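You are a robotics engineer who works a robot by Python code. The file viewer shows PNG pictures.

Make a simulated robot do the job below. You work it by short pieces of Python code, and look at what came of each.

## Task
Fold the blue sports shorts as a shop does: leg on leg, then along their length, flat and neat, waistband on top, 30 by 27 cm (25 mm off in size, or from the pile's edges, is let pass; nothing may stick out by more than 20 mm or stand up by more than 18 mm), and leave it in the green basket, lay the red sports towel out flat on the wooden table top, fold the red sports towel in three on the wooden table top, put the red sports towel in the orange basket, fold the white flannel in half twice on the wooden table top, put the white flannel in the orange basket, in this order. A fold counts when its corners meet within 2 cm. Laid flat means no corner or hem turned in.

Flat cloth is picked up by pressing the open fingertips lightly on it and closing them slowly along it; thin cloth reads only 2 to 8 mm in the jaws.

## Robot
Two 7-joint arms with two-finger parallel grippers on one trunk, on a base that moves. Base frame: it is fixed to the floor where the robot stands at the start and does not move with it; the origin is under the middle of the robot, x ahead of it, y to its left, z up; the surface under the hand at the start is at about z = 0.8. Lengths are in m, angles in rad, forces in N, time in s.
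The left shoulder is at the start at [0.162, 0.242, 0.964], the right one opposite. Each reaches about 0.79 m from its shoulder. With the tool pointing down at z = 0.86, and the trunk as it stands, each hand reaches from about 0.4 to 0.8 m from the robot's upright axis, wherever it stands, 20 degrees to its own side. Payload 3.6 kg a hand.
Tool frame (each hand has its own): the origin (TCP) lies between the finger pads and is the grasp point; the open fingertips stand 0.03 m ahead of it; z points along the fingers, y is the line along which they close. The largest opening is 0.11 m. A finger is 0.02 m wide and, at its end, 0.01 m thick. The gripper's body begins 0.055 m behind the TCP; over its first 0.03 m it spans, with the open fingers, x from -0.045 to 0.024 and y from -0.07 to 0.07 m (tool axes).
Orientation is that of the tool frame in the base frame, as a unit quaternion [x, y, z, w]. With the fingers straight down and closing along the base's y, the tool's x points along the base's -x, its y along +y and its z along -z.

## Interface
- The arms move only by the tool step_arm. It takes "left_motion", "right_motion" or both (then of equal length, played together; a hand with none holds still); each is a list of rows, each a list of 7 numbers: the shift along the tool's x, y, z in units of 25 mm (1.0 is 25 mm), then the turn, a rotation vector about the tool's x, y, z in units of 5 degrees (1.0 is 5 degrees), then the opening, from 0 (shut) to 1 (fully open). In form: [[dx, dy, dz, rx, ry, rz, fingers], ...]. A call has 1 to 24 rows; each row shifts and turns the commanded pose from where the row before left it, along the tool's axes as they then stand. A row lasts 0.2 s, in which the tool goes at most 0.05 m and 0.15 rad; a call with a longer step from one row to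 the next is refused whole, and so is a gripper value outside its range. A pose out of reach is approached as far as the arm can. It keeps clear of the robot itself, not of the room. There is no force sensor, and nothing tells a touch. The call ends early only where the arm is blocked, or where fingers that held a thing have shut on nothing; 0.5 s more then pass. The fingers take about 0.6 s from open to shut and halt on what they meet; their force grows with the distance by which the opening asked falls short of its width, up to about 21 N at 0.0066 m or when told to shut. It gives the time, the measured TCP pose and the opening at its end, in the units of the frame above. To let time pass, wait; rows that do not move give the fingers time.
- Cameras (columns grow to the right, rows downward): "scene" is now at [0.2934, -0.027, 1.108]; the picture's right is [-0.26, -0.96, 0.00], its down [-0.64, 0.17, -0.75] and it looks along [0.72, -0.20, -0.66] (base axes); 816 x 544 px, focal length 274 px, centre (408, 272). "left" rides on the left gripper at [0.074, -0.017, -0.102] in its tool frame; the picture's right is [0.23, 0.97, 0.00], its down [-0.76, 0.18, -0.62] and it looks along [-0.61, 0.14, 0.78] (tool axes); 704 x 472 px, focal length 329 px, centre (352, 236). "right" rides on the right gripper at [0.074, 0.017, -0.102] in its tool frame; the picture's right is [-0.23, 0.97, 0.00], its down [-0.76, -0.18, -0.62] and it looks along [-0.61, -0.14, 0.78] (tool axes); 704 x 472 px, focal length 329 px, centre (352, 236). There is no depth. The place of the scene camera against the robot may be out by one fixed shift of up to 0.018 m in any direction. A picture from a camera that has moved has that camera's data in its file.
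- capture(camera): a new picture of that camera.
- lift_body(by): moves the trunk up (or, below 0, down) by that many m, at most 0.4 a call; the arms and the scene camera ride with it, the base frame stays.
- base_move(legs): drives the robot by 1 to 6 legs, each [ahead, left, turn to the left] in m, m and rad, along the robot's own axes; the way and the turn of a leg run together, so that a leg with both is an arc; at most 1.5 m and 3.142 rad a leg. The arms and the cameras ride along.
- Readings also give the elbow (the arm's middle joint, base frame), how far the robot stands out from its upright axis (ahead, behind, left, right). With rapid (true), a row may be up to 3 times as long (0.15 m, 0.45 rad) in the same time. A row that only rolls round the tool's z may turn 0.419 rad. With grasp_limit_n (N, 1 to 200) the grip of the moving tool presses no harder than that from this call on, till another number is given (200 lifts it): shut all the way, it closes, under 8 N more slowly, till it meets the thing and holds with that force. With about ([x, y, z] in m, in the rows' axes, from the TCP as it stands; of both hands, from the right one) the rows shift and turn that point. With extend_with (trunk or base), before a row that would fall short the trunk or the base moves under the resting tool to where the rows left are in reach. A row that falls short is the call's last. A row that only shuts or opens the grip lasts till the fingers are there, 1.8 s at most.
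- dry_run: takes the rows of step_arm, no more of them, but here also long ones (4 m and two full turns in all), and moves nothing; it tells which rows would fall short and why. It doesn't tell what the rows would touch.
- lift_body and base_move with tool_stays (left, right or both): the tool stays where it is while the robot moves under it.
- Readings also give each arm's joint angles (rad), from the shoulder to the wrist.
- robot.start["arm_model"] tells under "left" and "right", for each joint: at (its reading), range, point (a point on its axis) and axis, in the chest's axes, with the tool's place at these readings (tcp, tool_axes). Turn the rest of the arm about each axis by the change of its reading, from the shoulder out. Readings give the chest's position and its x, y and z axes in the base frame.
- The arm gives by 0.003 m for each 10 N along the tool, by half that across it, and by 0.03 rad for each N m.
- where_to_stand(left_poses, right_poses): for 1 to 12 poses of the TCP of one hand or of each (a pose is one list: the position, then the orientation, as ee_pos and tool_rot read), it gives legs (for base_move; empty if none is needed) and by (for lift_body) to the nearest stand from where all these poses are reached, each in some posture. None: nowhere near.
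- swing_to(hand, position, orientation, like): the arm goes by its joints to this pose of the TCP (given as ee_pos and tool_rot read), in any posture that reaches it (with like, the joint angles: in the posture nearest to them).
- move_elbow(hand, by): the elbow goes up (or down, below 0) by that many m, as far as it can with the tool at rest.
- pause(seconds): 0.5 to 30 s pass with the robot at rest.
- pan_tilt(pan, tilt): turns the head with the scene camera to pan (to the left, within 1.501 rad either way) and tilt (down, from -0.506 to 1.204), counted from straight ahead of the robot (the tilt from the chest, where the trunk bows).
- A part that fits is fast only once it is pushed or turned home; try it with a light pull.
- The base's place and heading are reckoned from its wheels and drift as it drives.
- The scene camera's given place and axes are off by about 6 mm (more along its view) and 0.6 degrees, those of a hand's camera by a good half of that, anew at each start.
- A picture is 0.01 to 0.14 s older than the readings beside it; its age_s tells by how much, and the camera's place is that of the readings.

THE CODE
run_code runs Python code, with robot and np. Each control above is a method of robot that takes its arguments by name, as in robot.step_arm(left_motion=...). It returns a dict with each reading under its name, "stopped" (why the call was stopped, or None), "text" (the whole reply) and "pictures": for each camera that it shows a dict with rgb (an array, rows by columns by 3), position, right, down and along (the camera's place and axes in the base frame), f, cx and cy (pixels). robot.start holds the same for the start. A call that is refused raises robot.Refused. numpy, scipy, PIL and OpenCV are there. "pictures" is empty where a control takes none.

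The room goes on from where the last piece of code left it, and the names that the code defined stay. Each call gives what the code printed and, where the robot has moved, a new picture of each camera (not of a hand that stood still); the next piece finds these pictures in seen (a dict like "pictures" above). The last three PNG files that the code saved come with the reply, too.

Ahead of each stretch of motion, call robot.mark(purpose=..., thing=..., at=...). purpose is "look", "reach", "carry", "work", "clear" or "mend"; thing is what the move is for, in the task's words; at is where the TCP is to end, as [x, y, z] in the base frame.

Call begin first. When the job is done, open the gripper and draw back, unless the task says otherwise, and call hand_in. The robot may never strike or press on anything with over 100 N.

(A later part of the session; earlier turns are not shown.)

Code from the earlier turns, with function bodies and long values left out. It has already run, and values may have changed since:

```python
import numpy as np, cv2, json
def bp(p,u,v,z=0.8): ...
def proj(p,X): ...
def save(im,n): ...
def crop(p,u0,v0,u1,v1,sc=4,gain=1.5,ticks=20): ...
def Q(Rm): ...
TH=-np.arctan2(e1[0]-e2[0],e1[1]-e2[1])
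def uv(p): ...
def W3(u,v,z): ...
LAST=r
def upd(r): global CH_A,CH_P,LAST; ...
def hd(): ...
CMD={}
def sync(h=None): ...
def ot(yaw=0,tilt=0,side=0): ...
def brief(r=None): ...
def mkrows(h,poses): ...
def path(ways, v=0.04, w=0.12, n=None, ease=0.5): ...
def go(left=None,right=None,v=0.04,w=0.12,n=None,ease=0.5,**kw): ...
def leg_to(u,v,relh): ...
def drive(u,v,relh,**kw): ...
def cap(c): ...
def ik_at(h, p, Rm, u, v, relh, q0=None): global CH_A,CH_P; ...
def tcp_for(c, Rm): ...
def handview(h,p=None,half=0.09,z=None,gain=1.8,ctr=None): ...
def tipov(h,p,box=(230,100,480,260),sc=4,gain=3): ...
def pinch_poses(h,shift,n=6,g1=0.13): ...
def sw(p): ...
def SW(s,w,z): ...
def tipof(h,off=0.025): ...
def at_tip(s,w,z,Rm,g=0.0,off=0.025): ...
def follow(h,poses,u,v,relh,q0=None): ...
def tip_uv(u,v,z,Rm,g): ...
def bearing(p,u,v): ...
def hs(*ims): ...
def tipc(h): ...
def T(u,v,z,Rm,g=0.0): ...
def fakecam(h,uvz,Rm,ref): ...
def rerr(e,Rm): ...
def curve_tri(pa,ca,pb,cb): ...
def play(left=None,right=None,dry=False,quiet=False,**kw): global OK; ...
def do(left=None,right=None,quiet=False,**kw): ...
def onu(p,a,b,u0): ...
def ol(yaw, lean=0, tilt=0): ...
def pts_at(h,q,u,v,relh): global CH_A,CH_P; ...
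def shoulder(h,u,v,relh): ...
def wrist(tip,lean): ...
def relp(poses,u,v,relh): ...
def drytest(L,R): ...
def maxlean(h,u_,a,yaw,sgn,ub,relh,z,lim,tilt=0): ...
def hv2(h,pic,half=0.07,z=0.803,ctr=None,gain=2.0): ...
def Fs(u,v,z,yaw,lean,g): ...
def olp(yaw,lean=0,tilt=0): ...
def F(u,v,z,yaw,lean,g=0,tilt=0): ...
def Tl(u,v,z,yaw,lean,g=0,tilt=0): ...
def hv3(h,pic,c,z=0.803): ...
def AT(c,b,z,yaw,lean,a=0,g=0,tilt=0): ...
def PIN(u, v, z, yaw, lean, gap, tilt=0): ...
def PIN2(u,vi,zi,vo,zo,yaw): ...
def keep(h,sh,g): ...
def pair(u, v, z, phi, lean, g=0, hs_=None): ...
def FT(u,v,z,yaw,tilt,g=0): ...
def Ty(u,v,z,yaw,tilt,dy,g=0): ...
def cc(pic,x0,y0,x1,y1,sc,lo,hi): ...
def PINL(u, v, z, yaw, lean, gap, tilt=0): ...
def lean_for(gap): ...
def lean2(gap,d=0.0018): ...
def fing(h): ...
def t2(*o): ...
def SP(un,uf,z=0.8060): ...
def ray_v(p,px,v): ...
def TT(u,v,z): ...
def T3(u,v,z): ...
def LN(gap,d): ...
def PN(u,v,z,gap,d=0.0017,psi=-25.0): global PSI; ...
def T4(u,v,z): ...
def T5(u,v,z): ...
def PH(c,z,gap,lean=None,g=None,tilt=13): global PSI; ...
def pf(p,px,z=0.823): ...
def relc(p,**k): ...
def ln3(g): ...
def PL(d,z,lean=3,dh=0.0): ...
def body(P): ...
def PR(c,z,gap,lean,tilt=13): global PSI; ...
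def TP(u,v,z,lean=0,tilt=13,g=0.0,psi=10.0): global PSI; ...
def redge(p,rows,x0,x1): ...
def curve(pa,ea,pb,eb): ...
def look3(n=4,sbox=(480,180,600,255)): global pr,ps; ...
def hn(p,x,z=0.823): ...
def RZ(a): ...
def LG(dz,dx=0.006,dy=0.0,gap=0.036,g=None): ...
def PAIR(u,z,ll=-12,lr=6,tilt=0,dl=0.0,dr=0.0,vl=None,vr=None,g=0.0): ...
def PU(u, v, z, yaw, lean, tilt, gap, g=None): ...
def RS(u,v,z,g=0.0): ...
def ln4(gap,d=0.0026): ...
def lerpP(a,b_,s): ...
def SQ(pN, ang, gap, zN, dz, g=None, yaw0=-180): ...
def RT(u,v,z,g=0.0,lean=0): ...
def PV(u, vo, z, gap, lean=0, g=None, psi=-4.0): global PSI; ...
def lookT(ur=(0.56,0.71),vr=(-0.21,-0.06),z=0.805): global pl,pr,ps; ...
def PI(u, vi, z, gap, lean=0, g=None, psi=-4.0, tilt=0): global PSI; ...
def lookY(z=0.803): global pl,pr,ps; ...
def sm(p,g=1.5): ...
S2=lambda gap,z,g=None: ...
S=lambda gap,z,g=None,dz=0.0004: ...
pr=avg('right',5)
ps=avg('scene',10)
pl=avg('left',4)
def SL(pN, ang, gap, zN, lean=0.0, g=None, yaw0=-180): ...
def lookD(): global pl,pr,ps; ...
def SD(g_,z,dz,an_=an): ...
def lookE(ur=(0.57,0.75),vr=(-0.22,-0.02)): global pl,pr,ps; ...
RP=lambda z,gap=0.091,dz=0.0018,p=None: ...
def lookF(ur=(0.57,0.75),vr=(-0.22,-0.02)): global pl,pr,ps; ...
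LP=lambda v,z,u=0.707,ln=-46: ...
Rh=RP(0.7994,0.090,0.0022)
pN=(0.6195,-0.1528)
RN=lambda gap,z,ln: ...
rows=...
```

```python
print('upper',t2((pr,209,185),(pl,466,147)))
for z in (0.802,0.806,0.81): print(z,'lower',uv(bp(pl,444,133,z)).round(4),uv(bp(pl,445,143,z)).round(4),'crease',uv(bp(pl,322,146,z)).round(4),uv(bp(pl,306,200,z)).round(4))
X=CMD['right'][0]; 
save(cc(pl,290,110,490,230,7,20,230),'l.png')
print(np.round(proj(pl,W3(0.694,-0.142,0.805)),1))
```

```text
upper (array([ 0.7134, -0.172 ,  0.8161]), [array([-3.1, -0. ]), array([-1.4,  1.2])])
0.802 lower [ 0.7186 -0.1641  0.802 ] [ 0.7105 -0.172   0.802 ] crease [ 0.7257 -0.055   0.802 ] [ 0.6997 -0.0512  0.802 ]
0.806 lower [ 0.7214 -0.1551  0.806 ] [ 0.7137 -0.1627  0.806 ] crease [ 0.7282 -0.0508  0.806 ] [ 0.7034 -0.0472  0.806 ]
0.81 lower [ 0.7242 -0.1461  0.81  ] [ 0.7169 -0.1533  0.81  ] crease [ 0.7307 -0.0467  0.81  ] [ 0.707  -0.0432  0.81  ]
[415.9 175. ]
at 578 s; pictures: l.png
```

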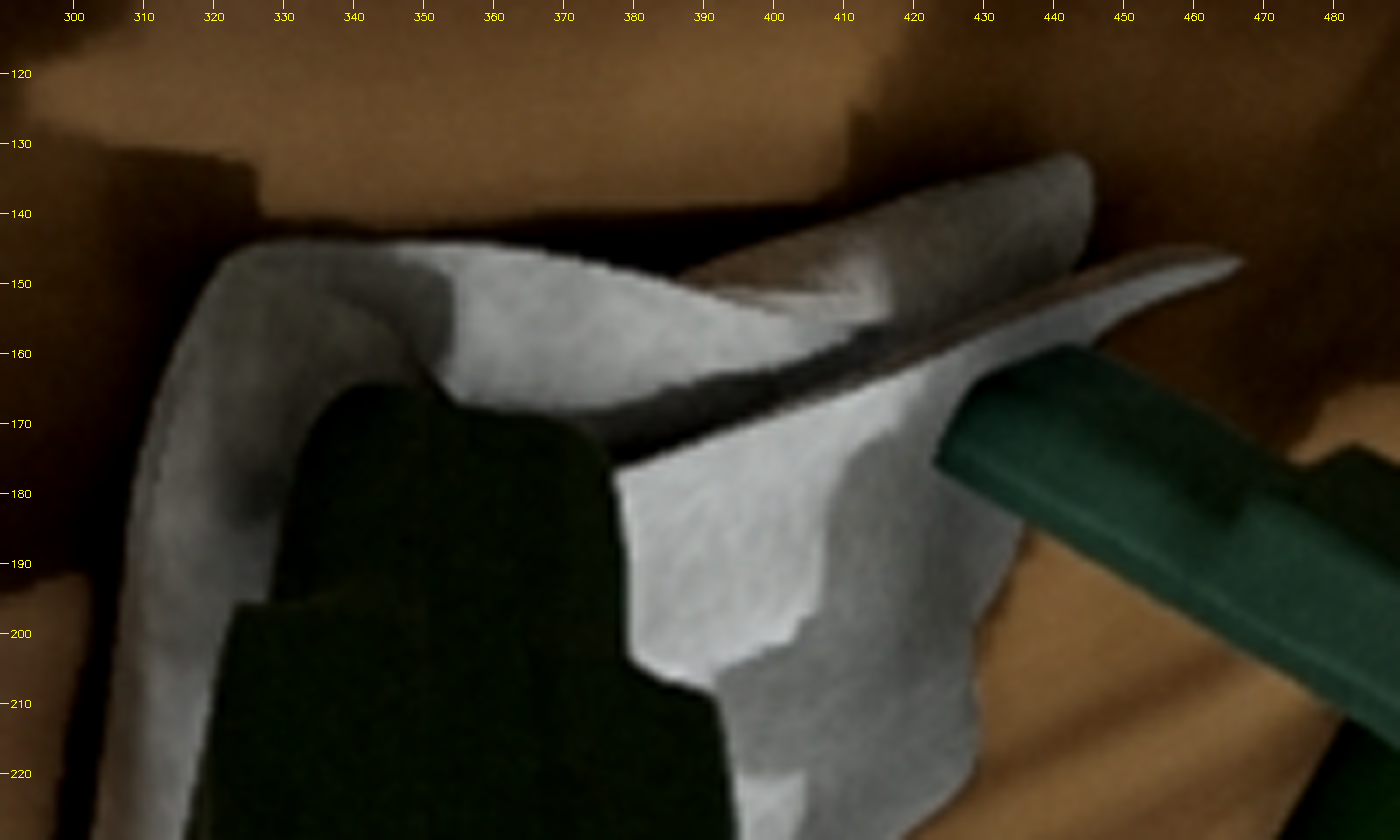

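```python
robot.mark(purpose='work',thing='white flannel',at=[float(x) for x in LP(-0.053,0.8125,0.711)[0]])
play(left=[LP(v_,z_,u_) for v_,z_,u_ in ((-0.063,0.8135,0.7092),(-0.060,0.8135,0.7098),(-0.057,0.8133,0.7104),(-0.0545,0.8128,0.711),(-0.0535,0.8122,0.711),(-0.0535,0.8122,0.711))])
lookF()
```

```text
left uv [ 0.7095 -0.0348  0.8358] err mm [-1.5 -2.9  2.8] rot err [-0.4 -0.  -0.2] gap 0.0 q [1.01, 0.74, -1.15, 1.54, -1.68, 1.15, 0.14] elbow [0.48 0.27 1.01]
right uv [ 0.6574 -0.1516  0.8349] err mm [0.7 0.8 2.9] rot err [ 0.3 -0.2  0.3] gap 0.0732 q [1.36, 0.18, -1.57, 1.54, -2.5, 1.8, 2.37] elbow [ 0.57 -0.43  1.06]
t 579.2 base uv [ 0.2041 -0.1597] rel heading -0.03 chest z 1.172 stopped None
at 579 s; pictures: scene, left, h.png, t.png, s.png
```

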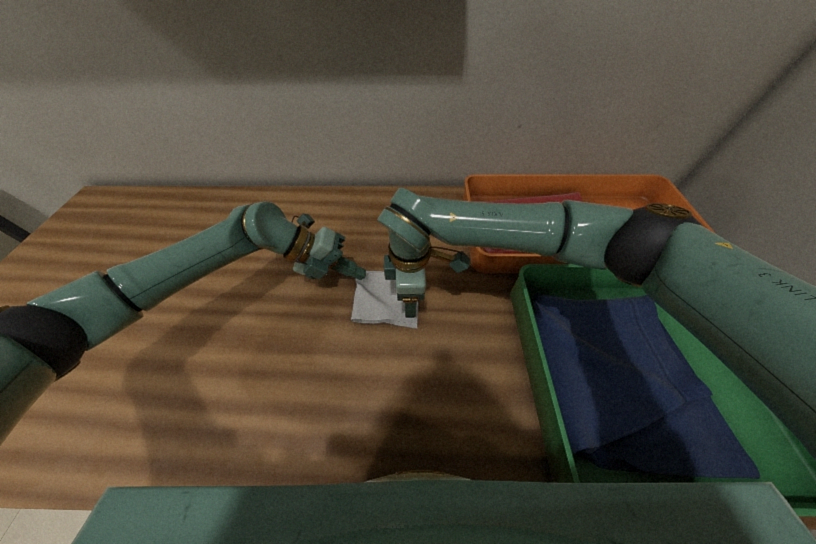

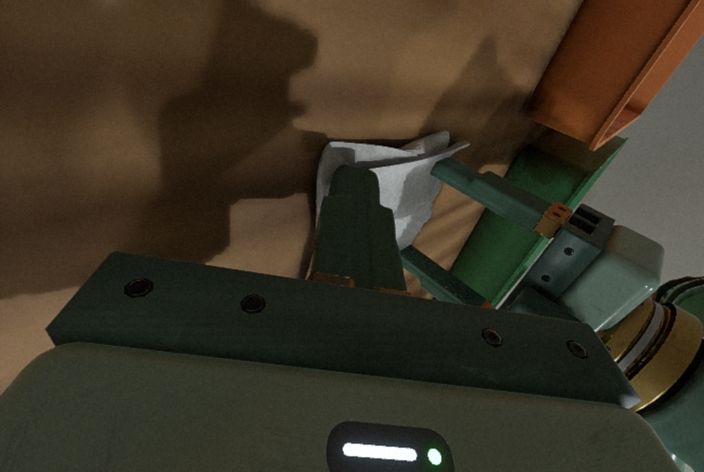

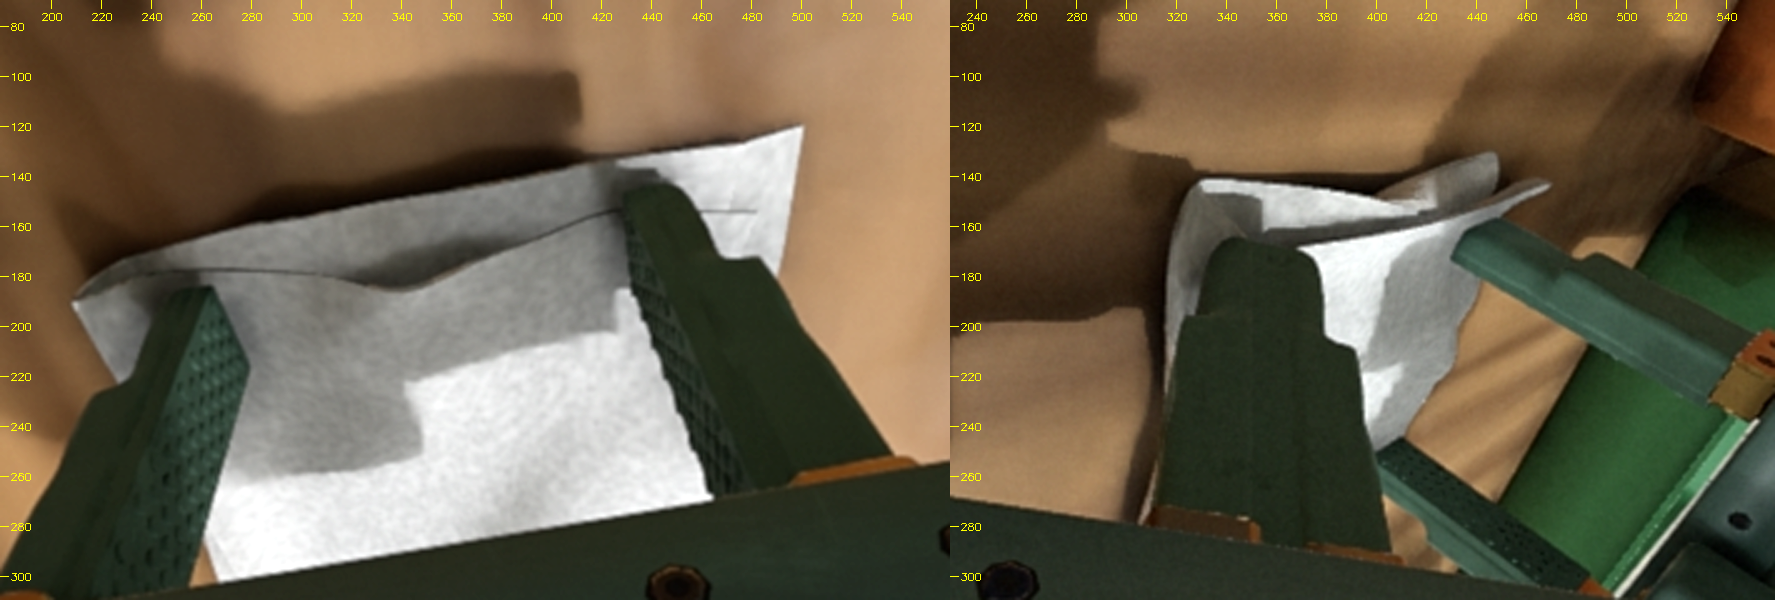

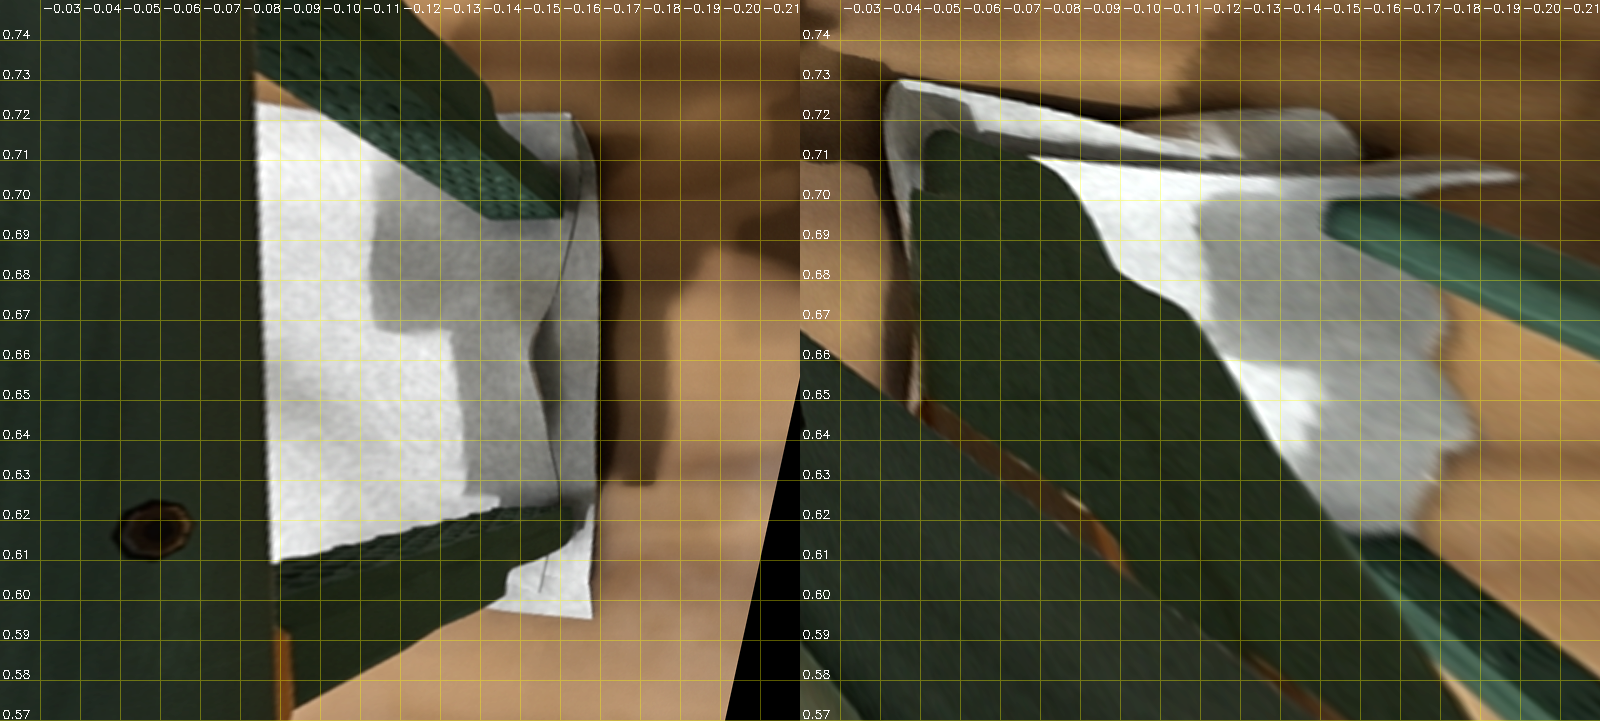

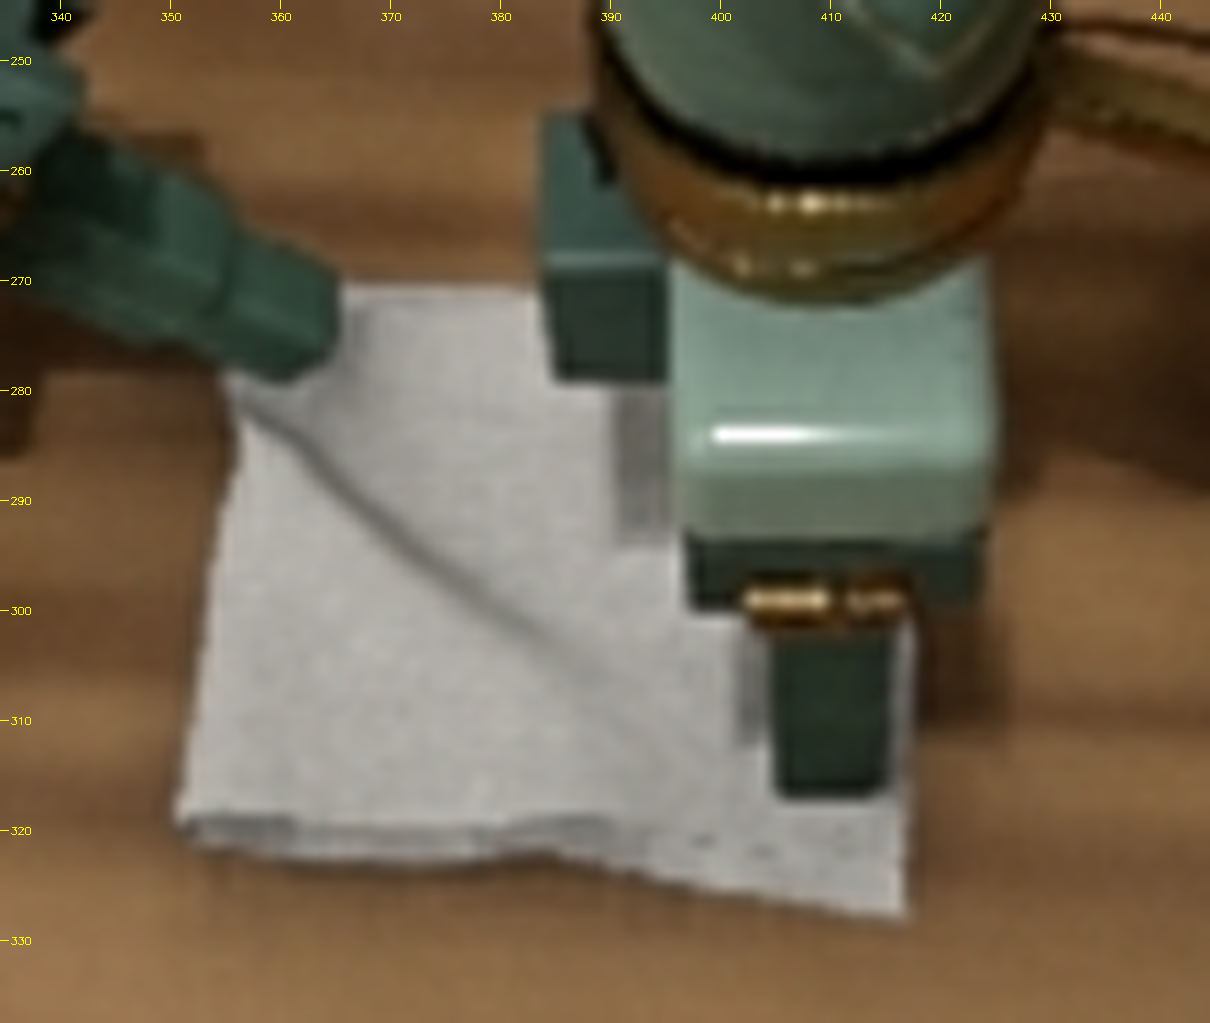

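```python
lw=[LP(-0.0555,0.818,0.7105),LP(-0.052,0.832,0.7105),LP(-0.035,0.858,0.708,-44)]
rw=[RN(0.0745,0.8020,0),RN(0.0745,0.8020,0),RN(0.0745,0.8020,0)]
robot.mark(purpose='clear',thing='white flannel',at=[float(x) for x in lw[-1][0]])
do(left=lw,v=0.012)
do(right=[RN(0.0745,0.812,0),SL((0.622,-0.158),0.5,0.070,0.845,0)],v=0.012)
lookF()
```

```text
left uv [ 0.7078 -0.0144  0.8803] err mm [-0.2 -0.3  0.7] rot err [-0.4 -0.2  0.2] gap 0.0 q [1.09, 0.83, -1.14, 1.65, -1.7, 1.23, 0.22] elbow [0.48 0.29 1.04]
right uv [ 0.6576 -0.152   0.8347] err mm [0.8 0.5 2.7] rot err [ 0.2 -0.   0.1] gap 0.0732 q [1.36, 0.18, -1.57, 1.54, -2.49, 1.8, 2.37] elbow [ 0.57 -0.43  1.06]
t 580.5 base uv [ 0.2041 -0.1597] rel heading -0.03 chest z 1.1719 stopped None
left uv [ 0.7081 -0.0149  0.8796] err mm [ 0.1 -0.7  0. ] rot err [-0.4 -0.1  0. ] gap 0.0 q [1.09, 0.82, -1.14, 1.65, -1.7, 1.23, 0.22] elbow [0.48 0.29 1.04]
right uv [ 0.6577 -0.1579  0.8763] err mm [ 0.7 -0.2  1.3] rot err [ 0.2 -0.   0.1] gap 0.0694 q [1.44, 0.21, -1.54, 1.61, -2.46, 1.88, 2.37] elbow [ 0.58 -0.44  1.08]
t 582.1 base uv [ 0.2041 -0.1597] rel heading -0.03 chest z 1.1719 stopped None
at 582 s; pictures: scene, right, left, h.png, t.png, s.png
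```

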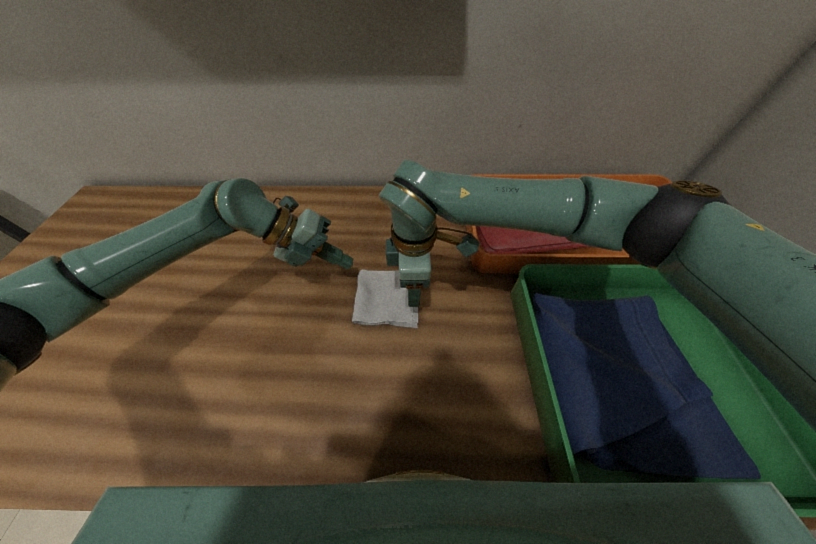

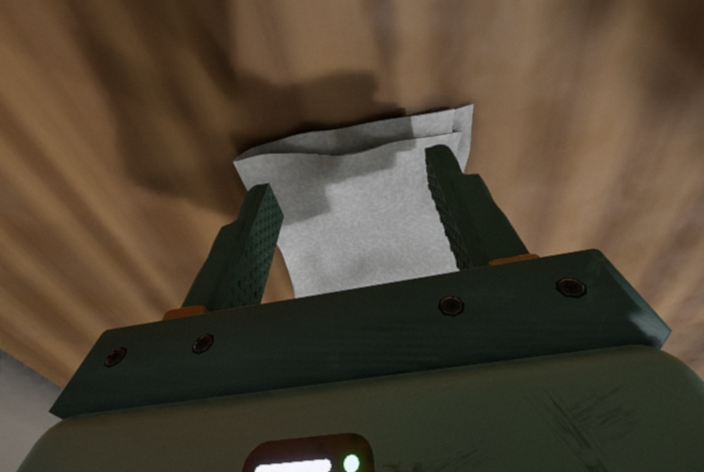

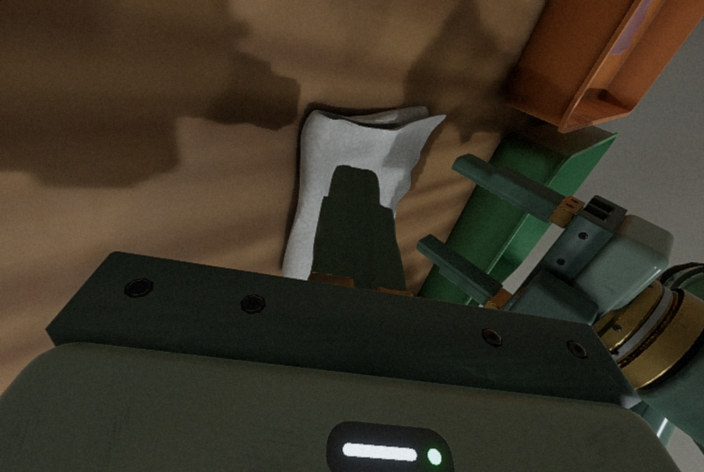

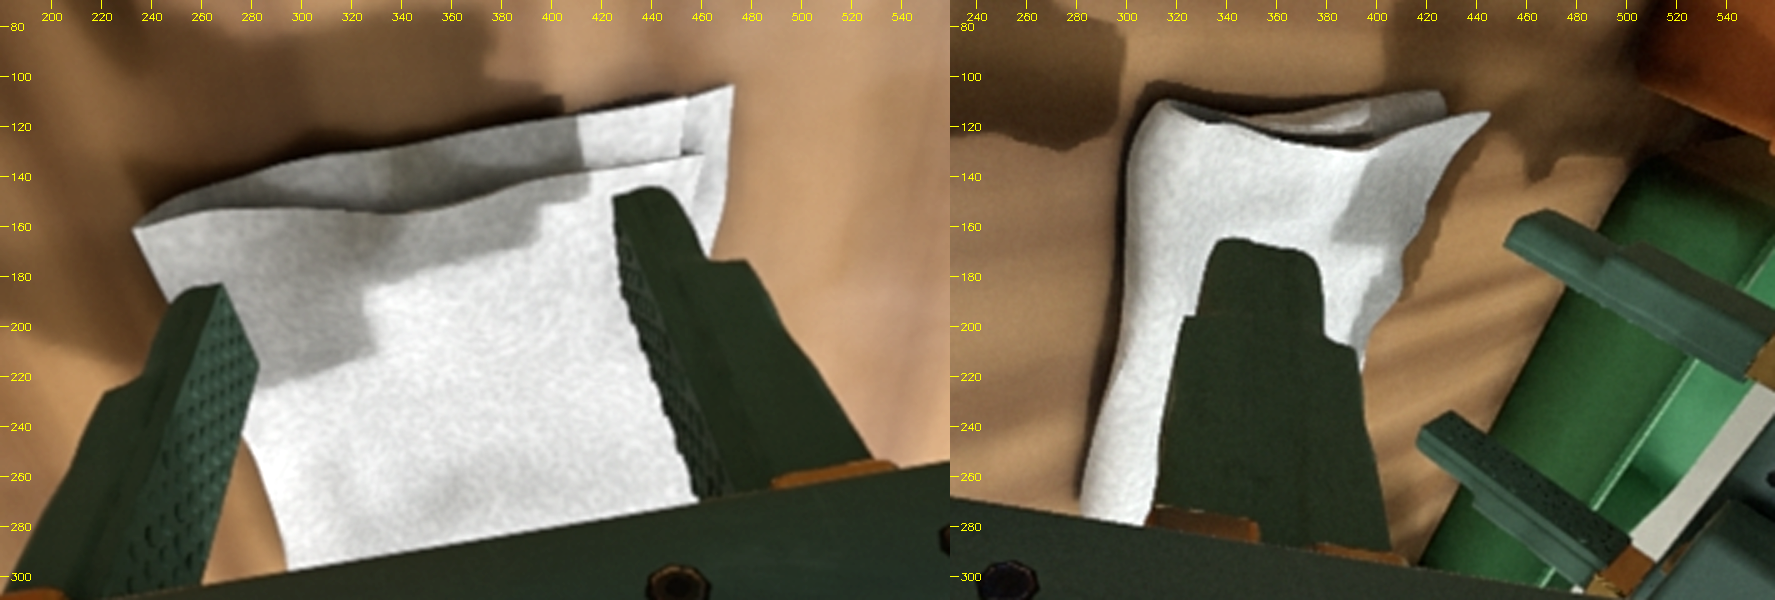

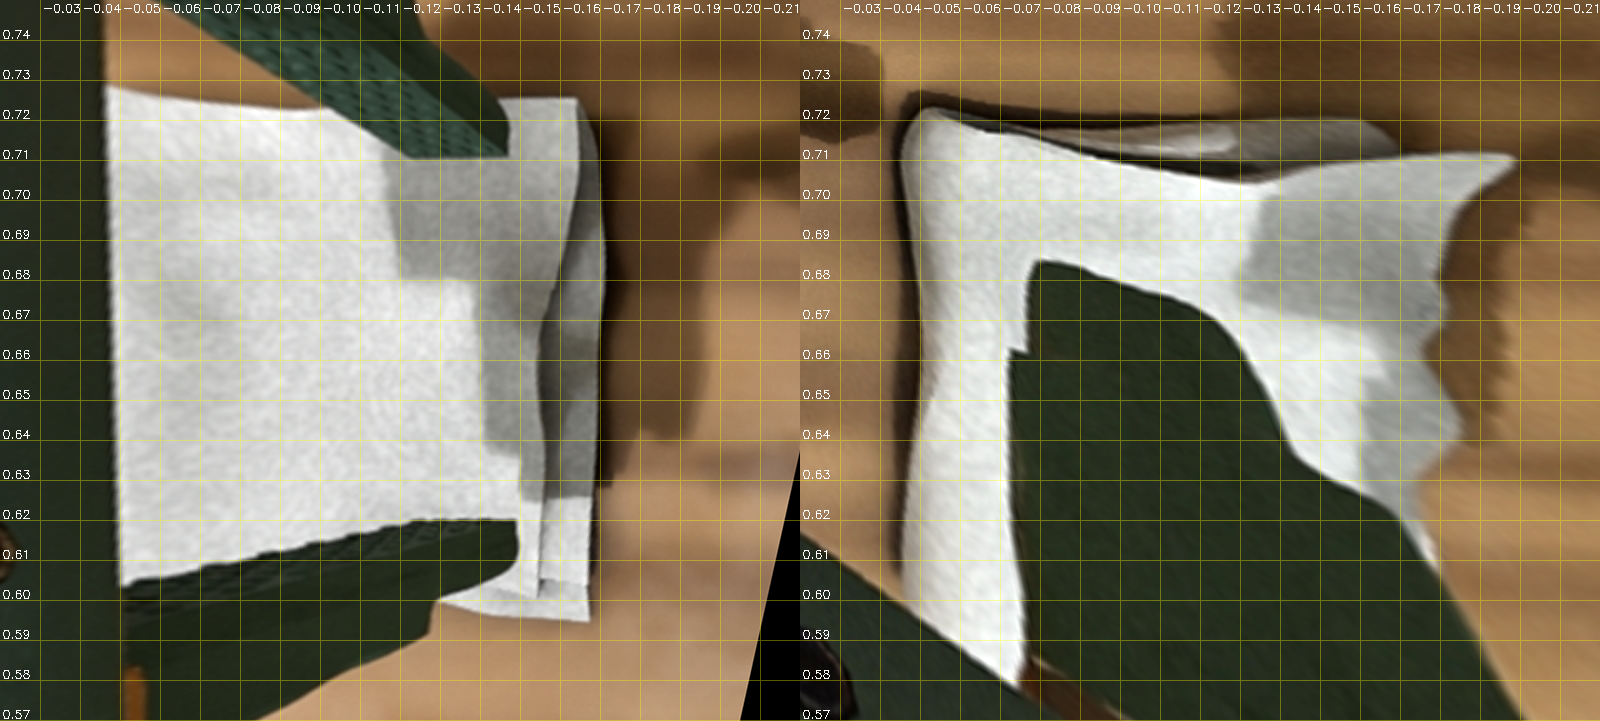

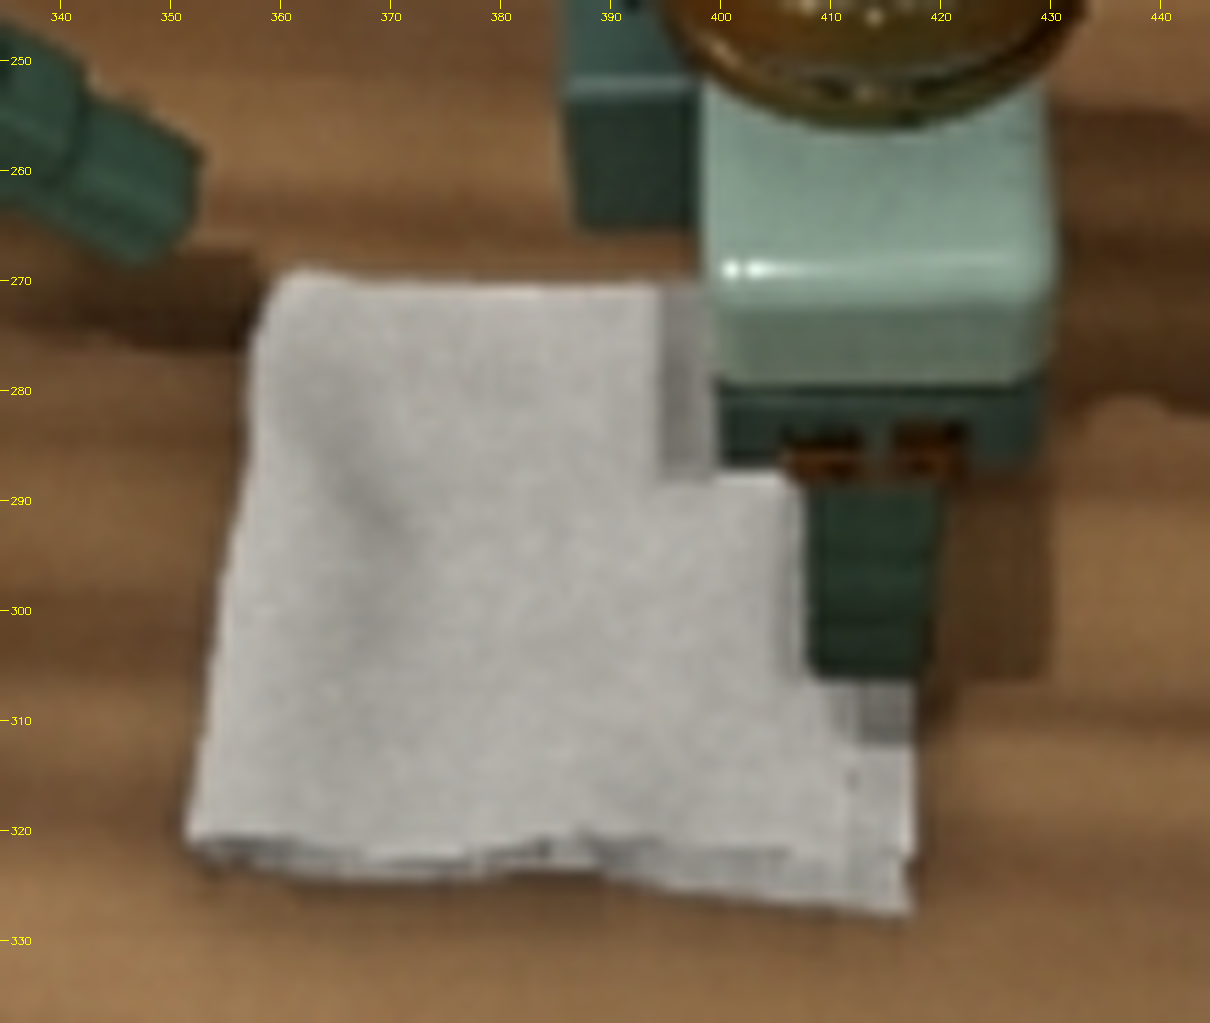

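```python
import inspect
lookF()
save(crop(ps,0,0,816,544,sc=2,gain=1.3,ticks=50),'s.png')
brief()
```

```text
left uv [ 0.7081 -0.0149  0.8796] err mm [ 0.1 -0.7  0. ] rot err [-0.4 -0.1  0. ] gap 0.0 q [1.09, 0.82, -1.14, 1.65, -1.7, 1.23, 0.22] elbow [0.48 0.29 1.04]
right uv [ 0.6577 -0.1579  0.8763] err mm [ 0.7 -0.2  1.3] rot err [ 0.2 -0.   0.1] gap 0.0694 q [1.44, 0.21, -1.54, 1.61, -2.46, 1.88, 2.37] elbow [ 0.58 -0.44  1.08]
t 582.1 base uv [ 0.2041 -0.1597] rel heading -0.03 chest z 1.1719 stopped None
at 582 s; pictures: h.png, t.png, s.png
```

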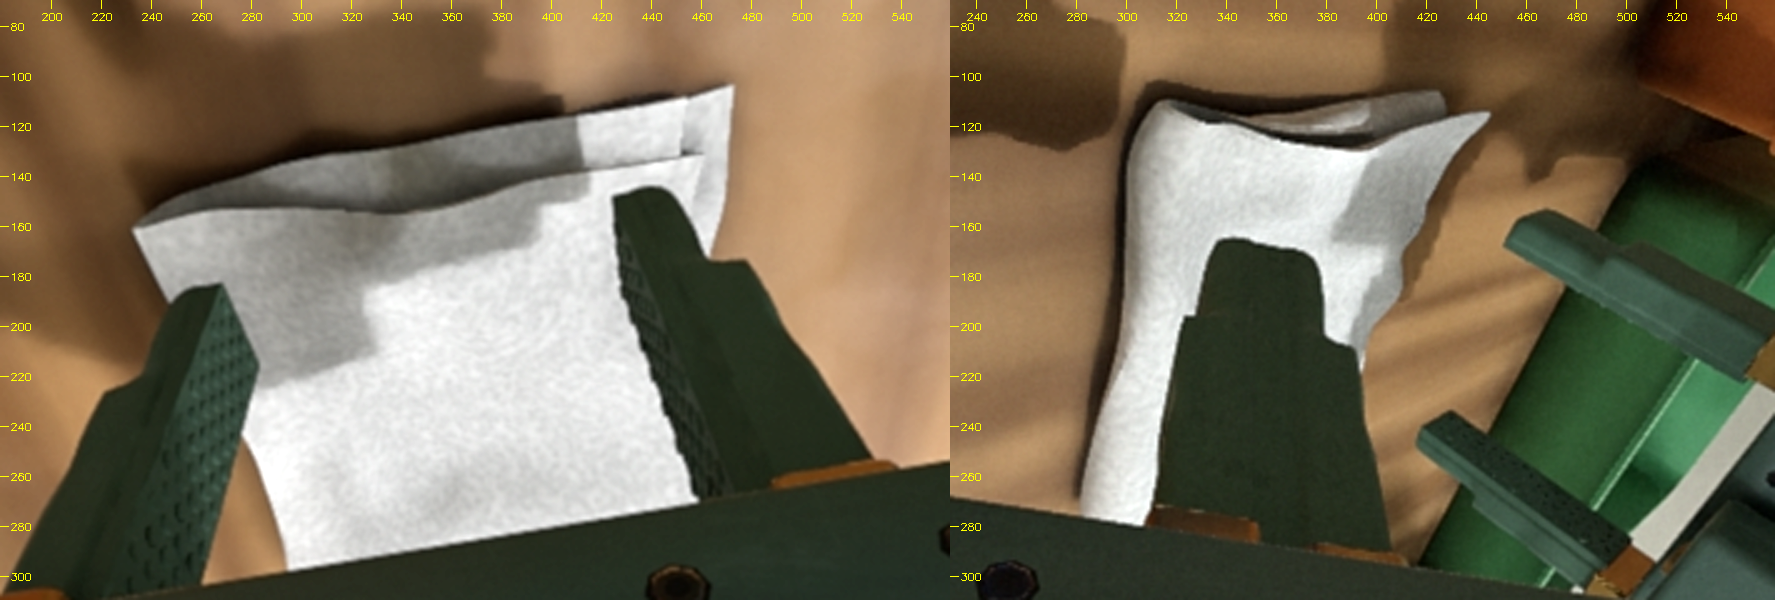

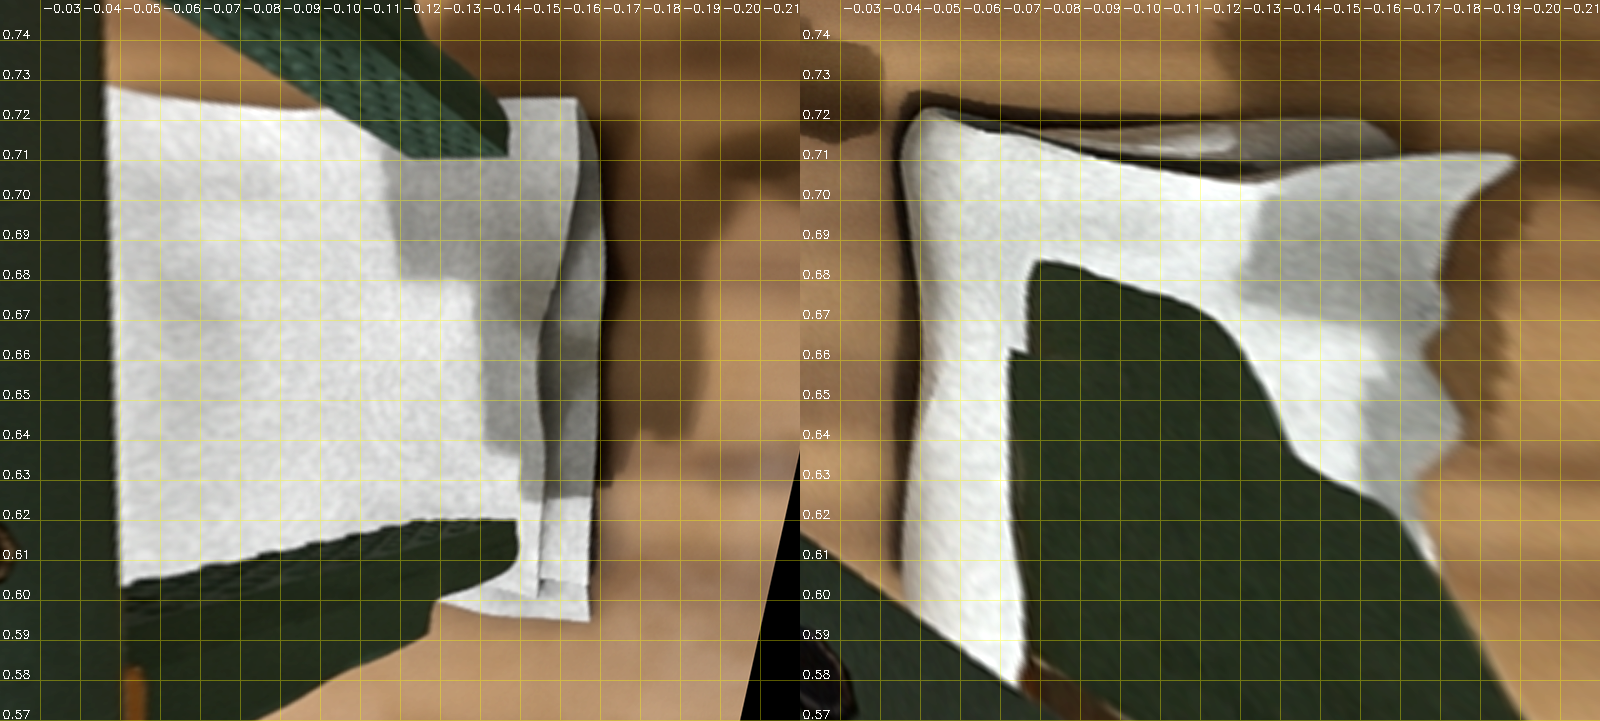

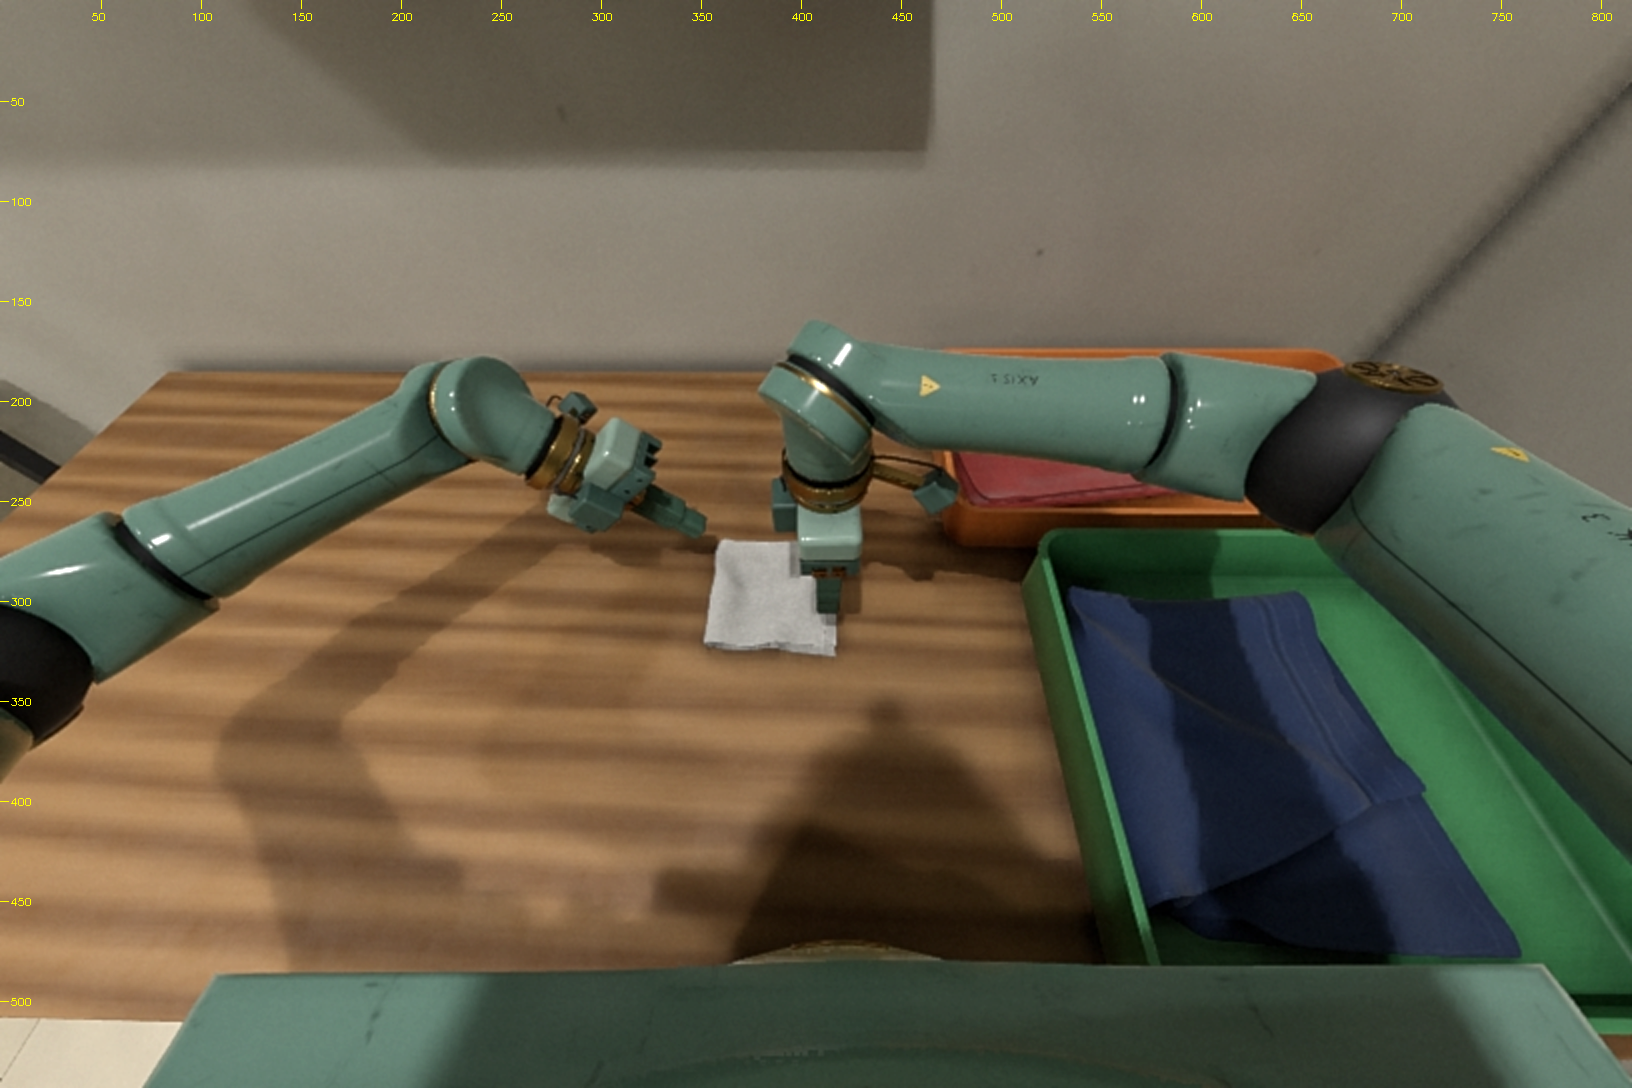

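```python
import linecache,re
ks=[k for k in linecache.cache if k.startswith('code') or k.startswith('<code')]
print(len(ks),ks[:3],ks[-3:])
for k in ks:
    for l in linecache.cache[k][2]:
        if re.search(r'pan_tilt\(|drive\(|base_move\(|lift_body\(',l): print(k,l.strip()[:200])
print(LAST['text'])
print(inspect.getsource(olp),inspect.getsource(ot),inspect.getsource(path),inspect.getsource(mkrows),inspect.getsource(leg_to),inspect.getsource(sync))
print(np.degrees(TH))
```

```text
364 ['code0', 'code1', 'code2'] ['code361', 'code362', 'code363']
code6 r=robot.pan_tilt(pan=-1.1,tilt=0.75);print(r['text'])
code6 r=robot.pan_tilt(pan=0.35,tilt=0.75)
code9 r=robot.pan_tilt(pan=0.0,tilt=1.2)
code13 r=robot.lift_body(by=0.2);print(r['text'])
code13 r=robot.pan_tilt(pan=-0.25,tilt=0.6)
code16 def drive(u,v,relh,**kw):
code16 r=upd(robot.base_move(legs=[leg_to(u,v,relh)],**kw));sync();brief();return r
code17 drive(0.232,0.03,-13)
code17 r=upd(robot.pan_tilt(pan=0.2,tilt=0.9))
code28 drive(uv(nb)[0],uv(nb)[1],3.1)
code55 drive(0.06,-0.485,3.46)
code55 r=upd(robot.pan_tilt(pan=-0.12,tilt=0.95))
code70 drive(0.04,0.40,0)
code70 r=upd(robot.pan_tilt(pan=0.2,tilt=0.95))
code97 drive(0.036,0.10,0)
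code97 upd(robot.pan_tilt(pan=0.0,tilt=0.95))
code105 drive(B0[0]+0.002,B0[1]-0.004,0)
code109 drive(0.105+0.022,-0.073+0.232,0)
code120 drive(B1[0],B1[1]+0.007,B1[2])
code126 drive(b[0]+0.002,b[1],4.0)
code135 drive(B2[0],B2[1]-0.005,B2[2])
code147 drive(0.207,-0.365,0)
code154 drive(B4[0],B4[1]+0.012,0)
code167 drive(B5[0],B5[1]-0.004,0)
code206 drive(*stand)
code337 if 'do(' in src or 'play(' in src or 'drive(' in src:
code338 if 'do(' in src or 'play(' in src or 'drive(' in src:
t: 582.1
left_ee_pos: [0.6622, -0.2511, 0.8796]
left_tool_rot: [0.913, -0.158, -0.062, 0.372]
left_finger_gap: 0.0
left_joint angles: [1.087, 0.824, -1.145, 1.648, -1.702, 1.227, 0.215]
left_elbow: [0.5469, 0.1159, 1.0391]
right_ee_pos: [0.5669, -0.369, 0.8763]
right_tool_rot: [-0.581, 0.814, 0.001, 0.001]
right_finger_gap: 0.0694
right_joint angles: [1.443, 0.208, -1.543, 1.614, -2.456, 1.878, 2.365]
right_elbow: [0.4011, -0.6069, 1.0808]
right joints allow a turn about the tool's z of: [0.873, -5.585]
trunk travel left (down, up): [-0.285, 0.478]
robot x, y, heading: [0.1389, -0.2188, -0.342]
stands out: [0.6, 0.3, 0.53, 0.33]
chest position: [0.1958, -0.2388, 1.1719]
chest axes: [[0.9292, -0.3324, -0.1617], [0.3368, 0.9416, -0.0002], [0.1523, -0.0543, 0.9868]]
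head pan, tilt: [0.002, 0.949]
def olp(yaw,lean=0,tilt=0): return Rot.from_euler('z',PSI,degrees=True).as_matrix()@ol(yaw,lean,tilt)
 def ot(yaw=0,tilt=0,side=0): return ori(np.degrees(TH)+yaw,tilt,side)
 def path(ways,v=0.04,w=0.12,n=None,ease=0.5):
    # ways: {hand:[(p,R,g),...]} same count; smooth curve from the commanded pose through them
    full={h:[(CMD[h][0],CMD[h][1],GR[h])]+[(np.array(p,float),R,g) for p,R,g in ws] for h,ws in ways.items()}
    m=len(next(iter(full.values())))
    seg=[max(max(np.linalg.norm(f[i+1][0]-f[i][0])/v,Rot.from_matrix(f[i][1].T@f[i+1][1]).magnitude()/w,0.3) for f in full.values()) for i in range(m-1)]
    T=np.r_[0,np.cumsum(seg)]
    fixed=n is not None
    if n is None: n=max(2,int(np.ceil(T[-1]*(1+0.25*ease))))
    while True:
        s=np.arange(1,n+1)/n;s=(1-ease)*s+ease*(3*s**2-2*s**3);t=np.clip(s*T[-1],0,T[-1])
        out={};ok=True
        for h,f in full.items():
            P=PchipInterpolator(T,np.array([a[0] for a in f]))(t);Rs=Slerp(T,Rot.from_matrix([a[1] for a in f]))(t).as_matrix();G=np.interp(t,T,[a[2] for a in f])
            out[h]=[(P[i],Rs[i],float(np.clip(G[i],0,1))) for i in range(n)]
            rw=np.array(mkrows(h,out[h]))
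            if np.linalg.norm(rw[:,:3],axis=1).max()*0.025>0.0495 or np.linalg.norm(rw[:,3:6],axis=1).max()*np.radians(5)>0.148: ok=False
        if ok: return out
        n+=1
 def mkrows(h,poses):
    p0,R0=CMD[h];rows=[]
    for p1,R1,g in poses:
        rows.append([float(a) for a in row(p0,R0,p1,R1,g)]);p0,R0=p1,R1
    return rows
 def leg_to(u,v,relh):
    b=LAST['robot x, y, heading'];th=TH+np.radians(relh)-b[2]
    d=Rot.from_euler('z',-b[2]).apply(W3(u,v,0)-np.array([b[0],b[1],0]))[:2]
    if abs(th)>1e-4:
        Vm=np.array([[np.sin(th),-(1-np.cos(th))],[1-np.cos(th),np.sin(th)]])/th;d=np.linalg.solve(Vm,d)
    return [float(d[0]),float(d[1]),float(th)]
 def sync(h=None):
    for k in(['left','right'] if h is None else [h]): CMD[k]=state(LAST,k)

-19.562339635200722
at 582 s; pictures: none, as the robot has not moved
```

```python
def tryposes(hand,poses,stand):
    ps_=relp(poses,*stand)
    try:
        r=robot.dry_run(**{hand+'_motion':mkrows(hand,ps_)})
        return r['text']
    except robot.Refused as e:
        return 'REF '+str(e)
for ub,vb in [(0.0,-0.16),(-0.05,-0.16),(-0.1,-0.16),(-0.05,-0.05),(-0.1,-0.05),(-0.15,-0.05)]:
    drag=[Tl(0.64,-0.125,0.84,-225,0,0),Tl(0.64,-0.125,0.805,-225,0,0),Tl(0.5,-0.14,0.805,-250,0,0),Tl(0.325,-0.15,0.805,-270,0,0)]
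    print(ub,vb,'drag',tryposes('right',drag,(ub,vb,0))[:420].replace('\n',' '))
    pin=[Tl(0.325,-0.15,0.85,-270,0,0),Tl(0.27,-0.15,0.85,-270,0,0.5,tilt=45),Tl(0.25,-0.15,0.81,-270,0,0.5,tilt=70),Tl(0.25,-0.15,0.80,-270,0,0.5,tilt=90),Tl(0.295,-0.15,0.80,-270,0,0.5,tilt=90)]
    print(ub,vb,'pinch',tryposes('right',pin,(ub,vb,0))[:520].replace('\n',' '))
print(robot.start['arm_model']['right'])
```

```text
0.0 -0.16 drag right hand would fall short: row 1, 2 (row 1: the arm is stretched; short by 0.033 m and 0.122 rad; another posture of the arm reaches the last pose; with extend_with the robot looks for a place from which the rows are in reach)
0.0 -0.16 pinch right hand would fall short: row 2, 3, 4, 5 (row 2: the arm would meet the robot's body; short by 0.055 m and 0.559 rad; no clear posture reaches the last pose from here; it does with the base -0.071 m ahead and 0.071 to the left; it does with the tool turned by [0.0, 0.0, 0.524] rad about the base axes; with extend_with the robot looks for a place from which the rows are in reach)
-0.05 -0.16 drag right hand would fall short: row 1, 2, 3 (row 1: the arm is stretched; short by 0.08 m and 0.244 rad; another posture of the arm reaches the last pose; with extend_with the robot looks for a place from which the rows are in reach)
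-0.05 -0.16 pinch right hand would fall short: row 2, 3, 4, 5 (row 2: joint 5, 7 at its end (1 is at the shoulder); short by 0.041 m and 0.419 rad; another posture of the arm reaches the last pose; with extend_with the robot looks for a place from which the rows are in reach)
-0.1 -0.16 drag right hand would fall short: row 1, 2, 3 (row 1: the arm is stretched; short by 0.128 m and 0.349 rad; another posture of the arm reaches the last pose; with extend_with the robot looks for a place from which the rows are in reach)
-0.1 -0.16 pinch right hand would fall short: row 2, 3, 4, 5 (row 2: joint 5, 7 at its end (1 is at the shoulder); short by 0.033 m and 0.332 rad; another posture of the arm reaches the last pose; with extend_with the robot looks for a place from which the rows are in reach)
-0.05 -0.05 drag right hand would fall short: row 1, 2 (row 1: the arm is stretched; short by 0.047 m and 0.14 rad; another posture of the arm reaches the last pose; with extend_with the robot looks for a place from which the rows are in reach)
-0.05 -0.05 pinch right hand would fall short: row 2, 3, 4, 5 (row 2: joint 5, 7 at its end (1 is at the shoulder); short by 0.044 m and 0.436 rad; another posture of the arm reaches the last pose; with extend_with the robot looks for a place from which the rows are in reach)
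-0.1 -0.05 drag right hand would fall short: row 1, 2, 3 (row 1: the arm is stretched; short by 0.102 m and 0.262 rad; another posture of the arm reaches the last pose; with extend_with the robot looks for a place from which the rows are in reach)
-0.1 -0.05 pinch right hand would fall short: row 2, 3, 4, 5 (row 2: joint 5, 7 at its end (1 is at the shoulder); short by 0.036 m and 0.367 rad; another posture of the arm reaches the last pose; with extend_with the robot looks for a place from which the rows are in reach)
-0.15 -0.05 drag right hand would fall short: row 1, 2, 3 (row 1: the arm is stretched; short by 0.155 m and 0.349 rad; another posture of the arm reaches the last pose; with extend_with the robot looks for a place from which the rows are in reach)
-0.15 -0.05 pinch right hand would fall short: row 2, 3, 4, 5 (row 2: joint 5, 7 at its end (1 is at the shoulder); short by 0.029 m and 0.297 rad; another posture of the arm reaches the last pose; with extend_with the robot looks for a place from which the rows are in reach)
{'at': [2.88939, 0.74403, -1.41232, 1.86488, -1.74568, 2.68292, -2.85937], 'range': [[-1.15192, 2.96706], [-0.40143, 2.56563], [-2.56563, 2.56563], [0.03491, 2.51327], [-2.86234, 2.86234], [-2.86234, 2.86234], [-3.00197, 3.00197]], 'point': [[0.0192, -0.1737, 0.0001], [0.0192, -0.2417, 0.0001], [0.0364, -0.3051, 0.0668], [0.0768, -0.4318, 0.2424], [0.0783, -0.3624, 0.3097], [0.0705, -0.1877, 0.398], [0.0922, -0.1873, 0.3475]], 'axis': [[0.0, -1.0, 0.0], [0.9685, 0.0, -0.2489], [0.1831, -0.6772, 0.7126], [-0.983, -0.1161, 0.1423], [-0.04, 0.8917, 0.4508], [-0.0247, 0.8365, -0.5473], [0.3955, 0.0087, -0.9184]], 'slides': [False, False, False, False, False, False, False], 'tcp': [0.1456, -0.1861, 0.2235], 'tool_axes': [[-0.9185, 0.0023, -0.3955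], [-0.0013, 1.0, 0.0089], [0.3955, 0.0087, -0.9184]]}
at 582 s; pictures: scene
```

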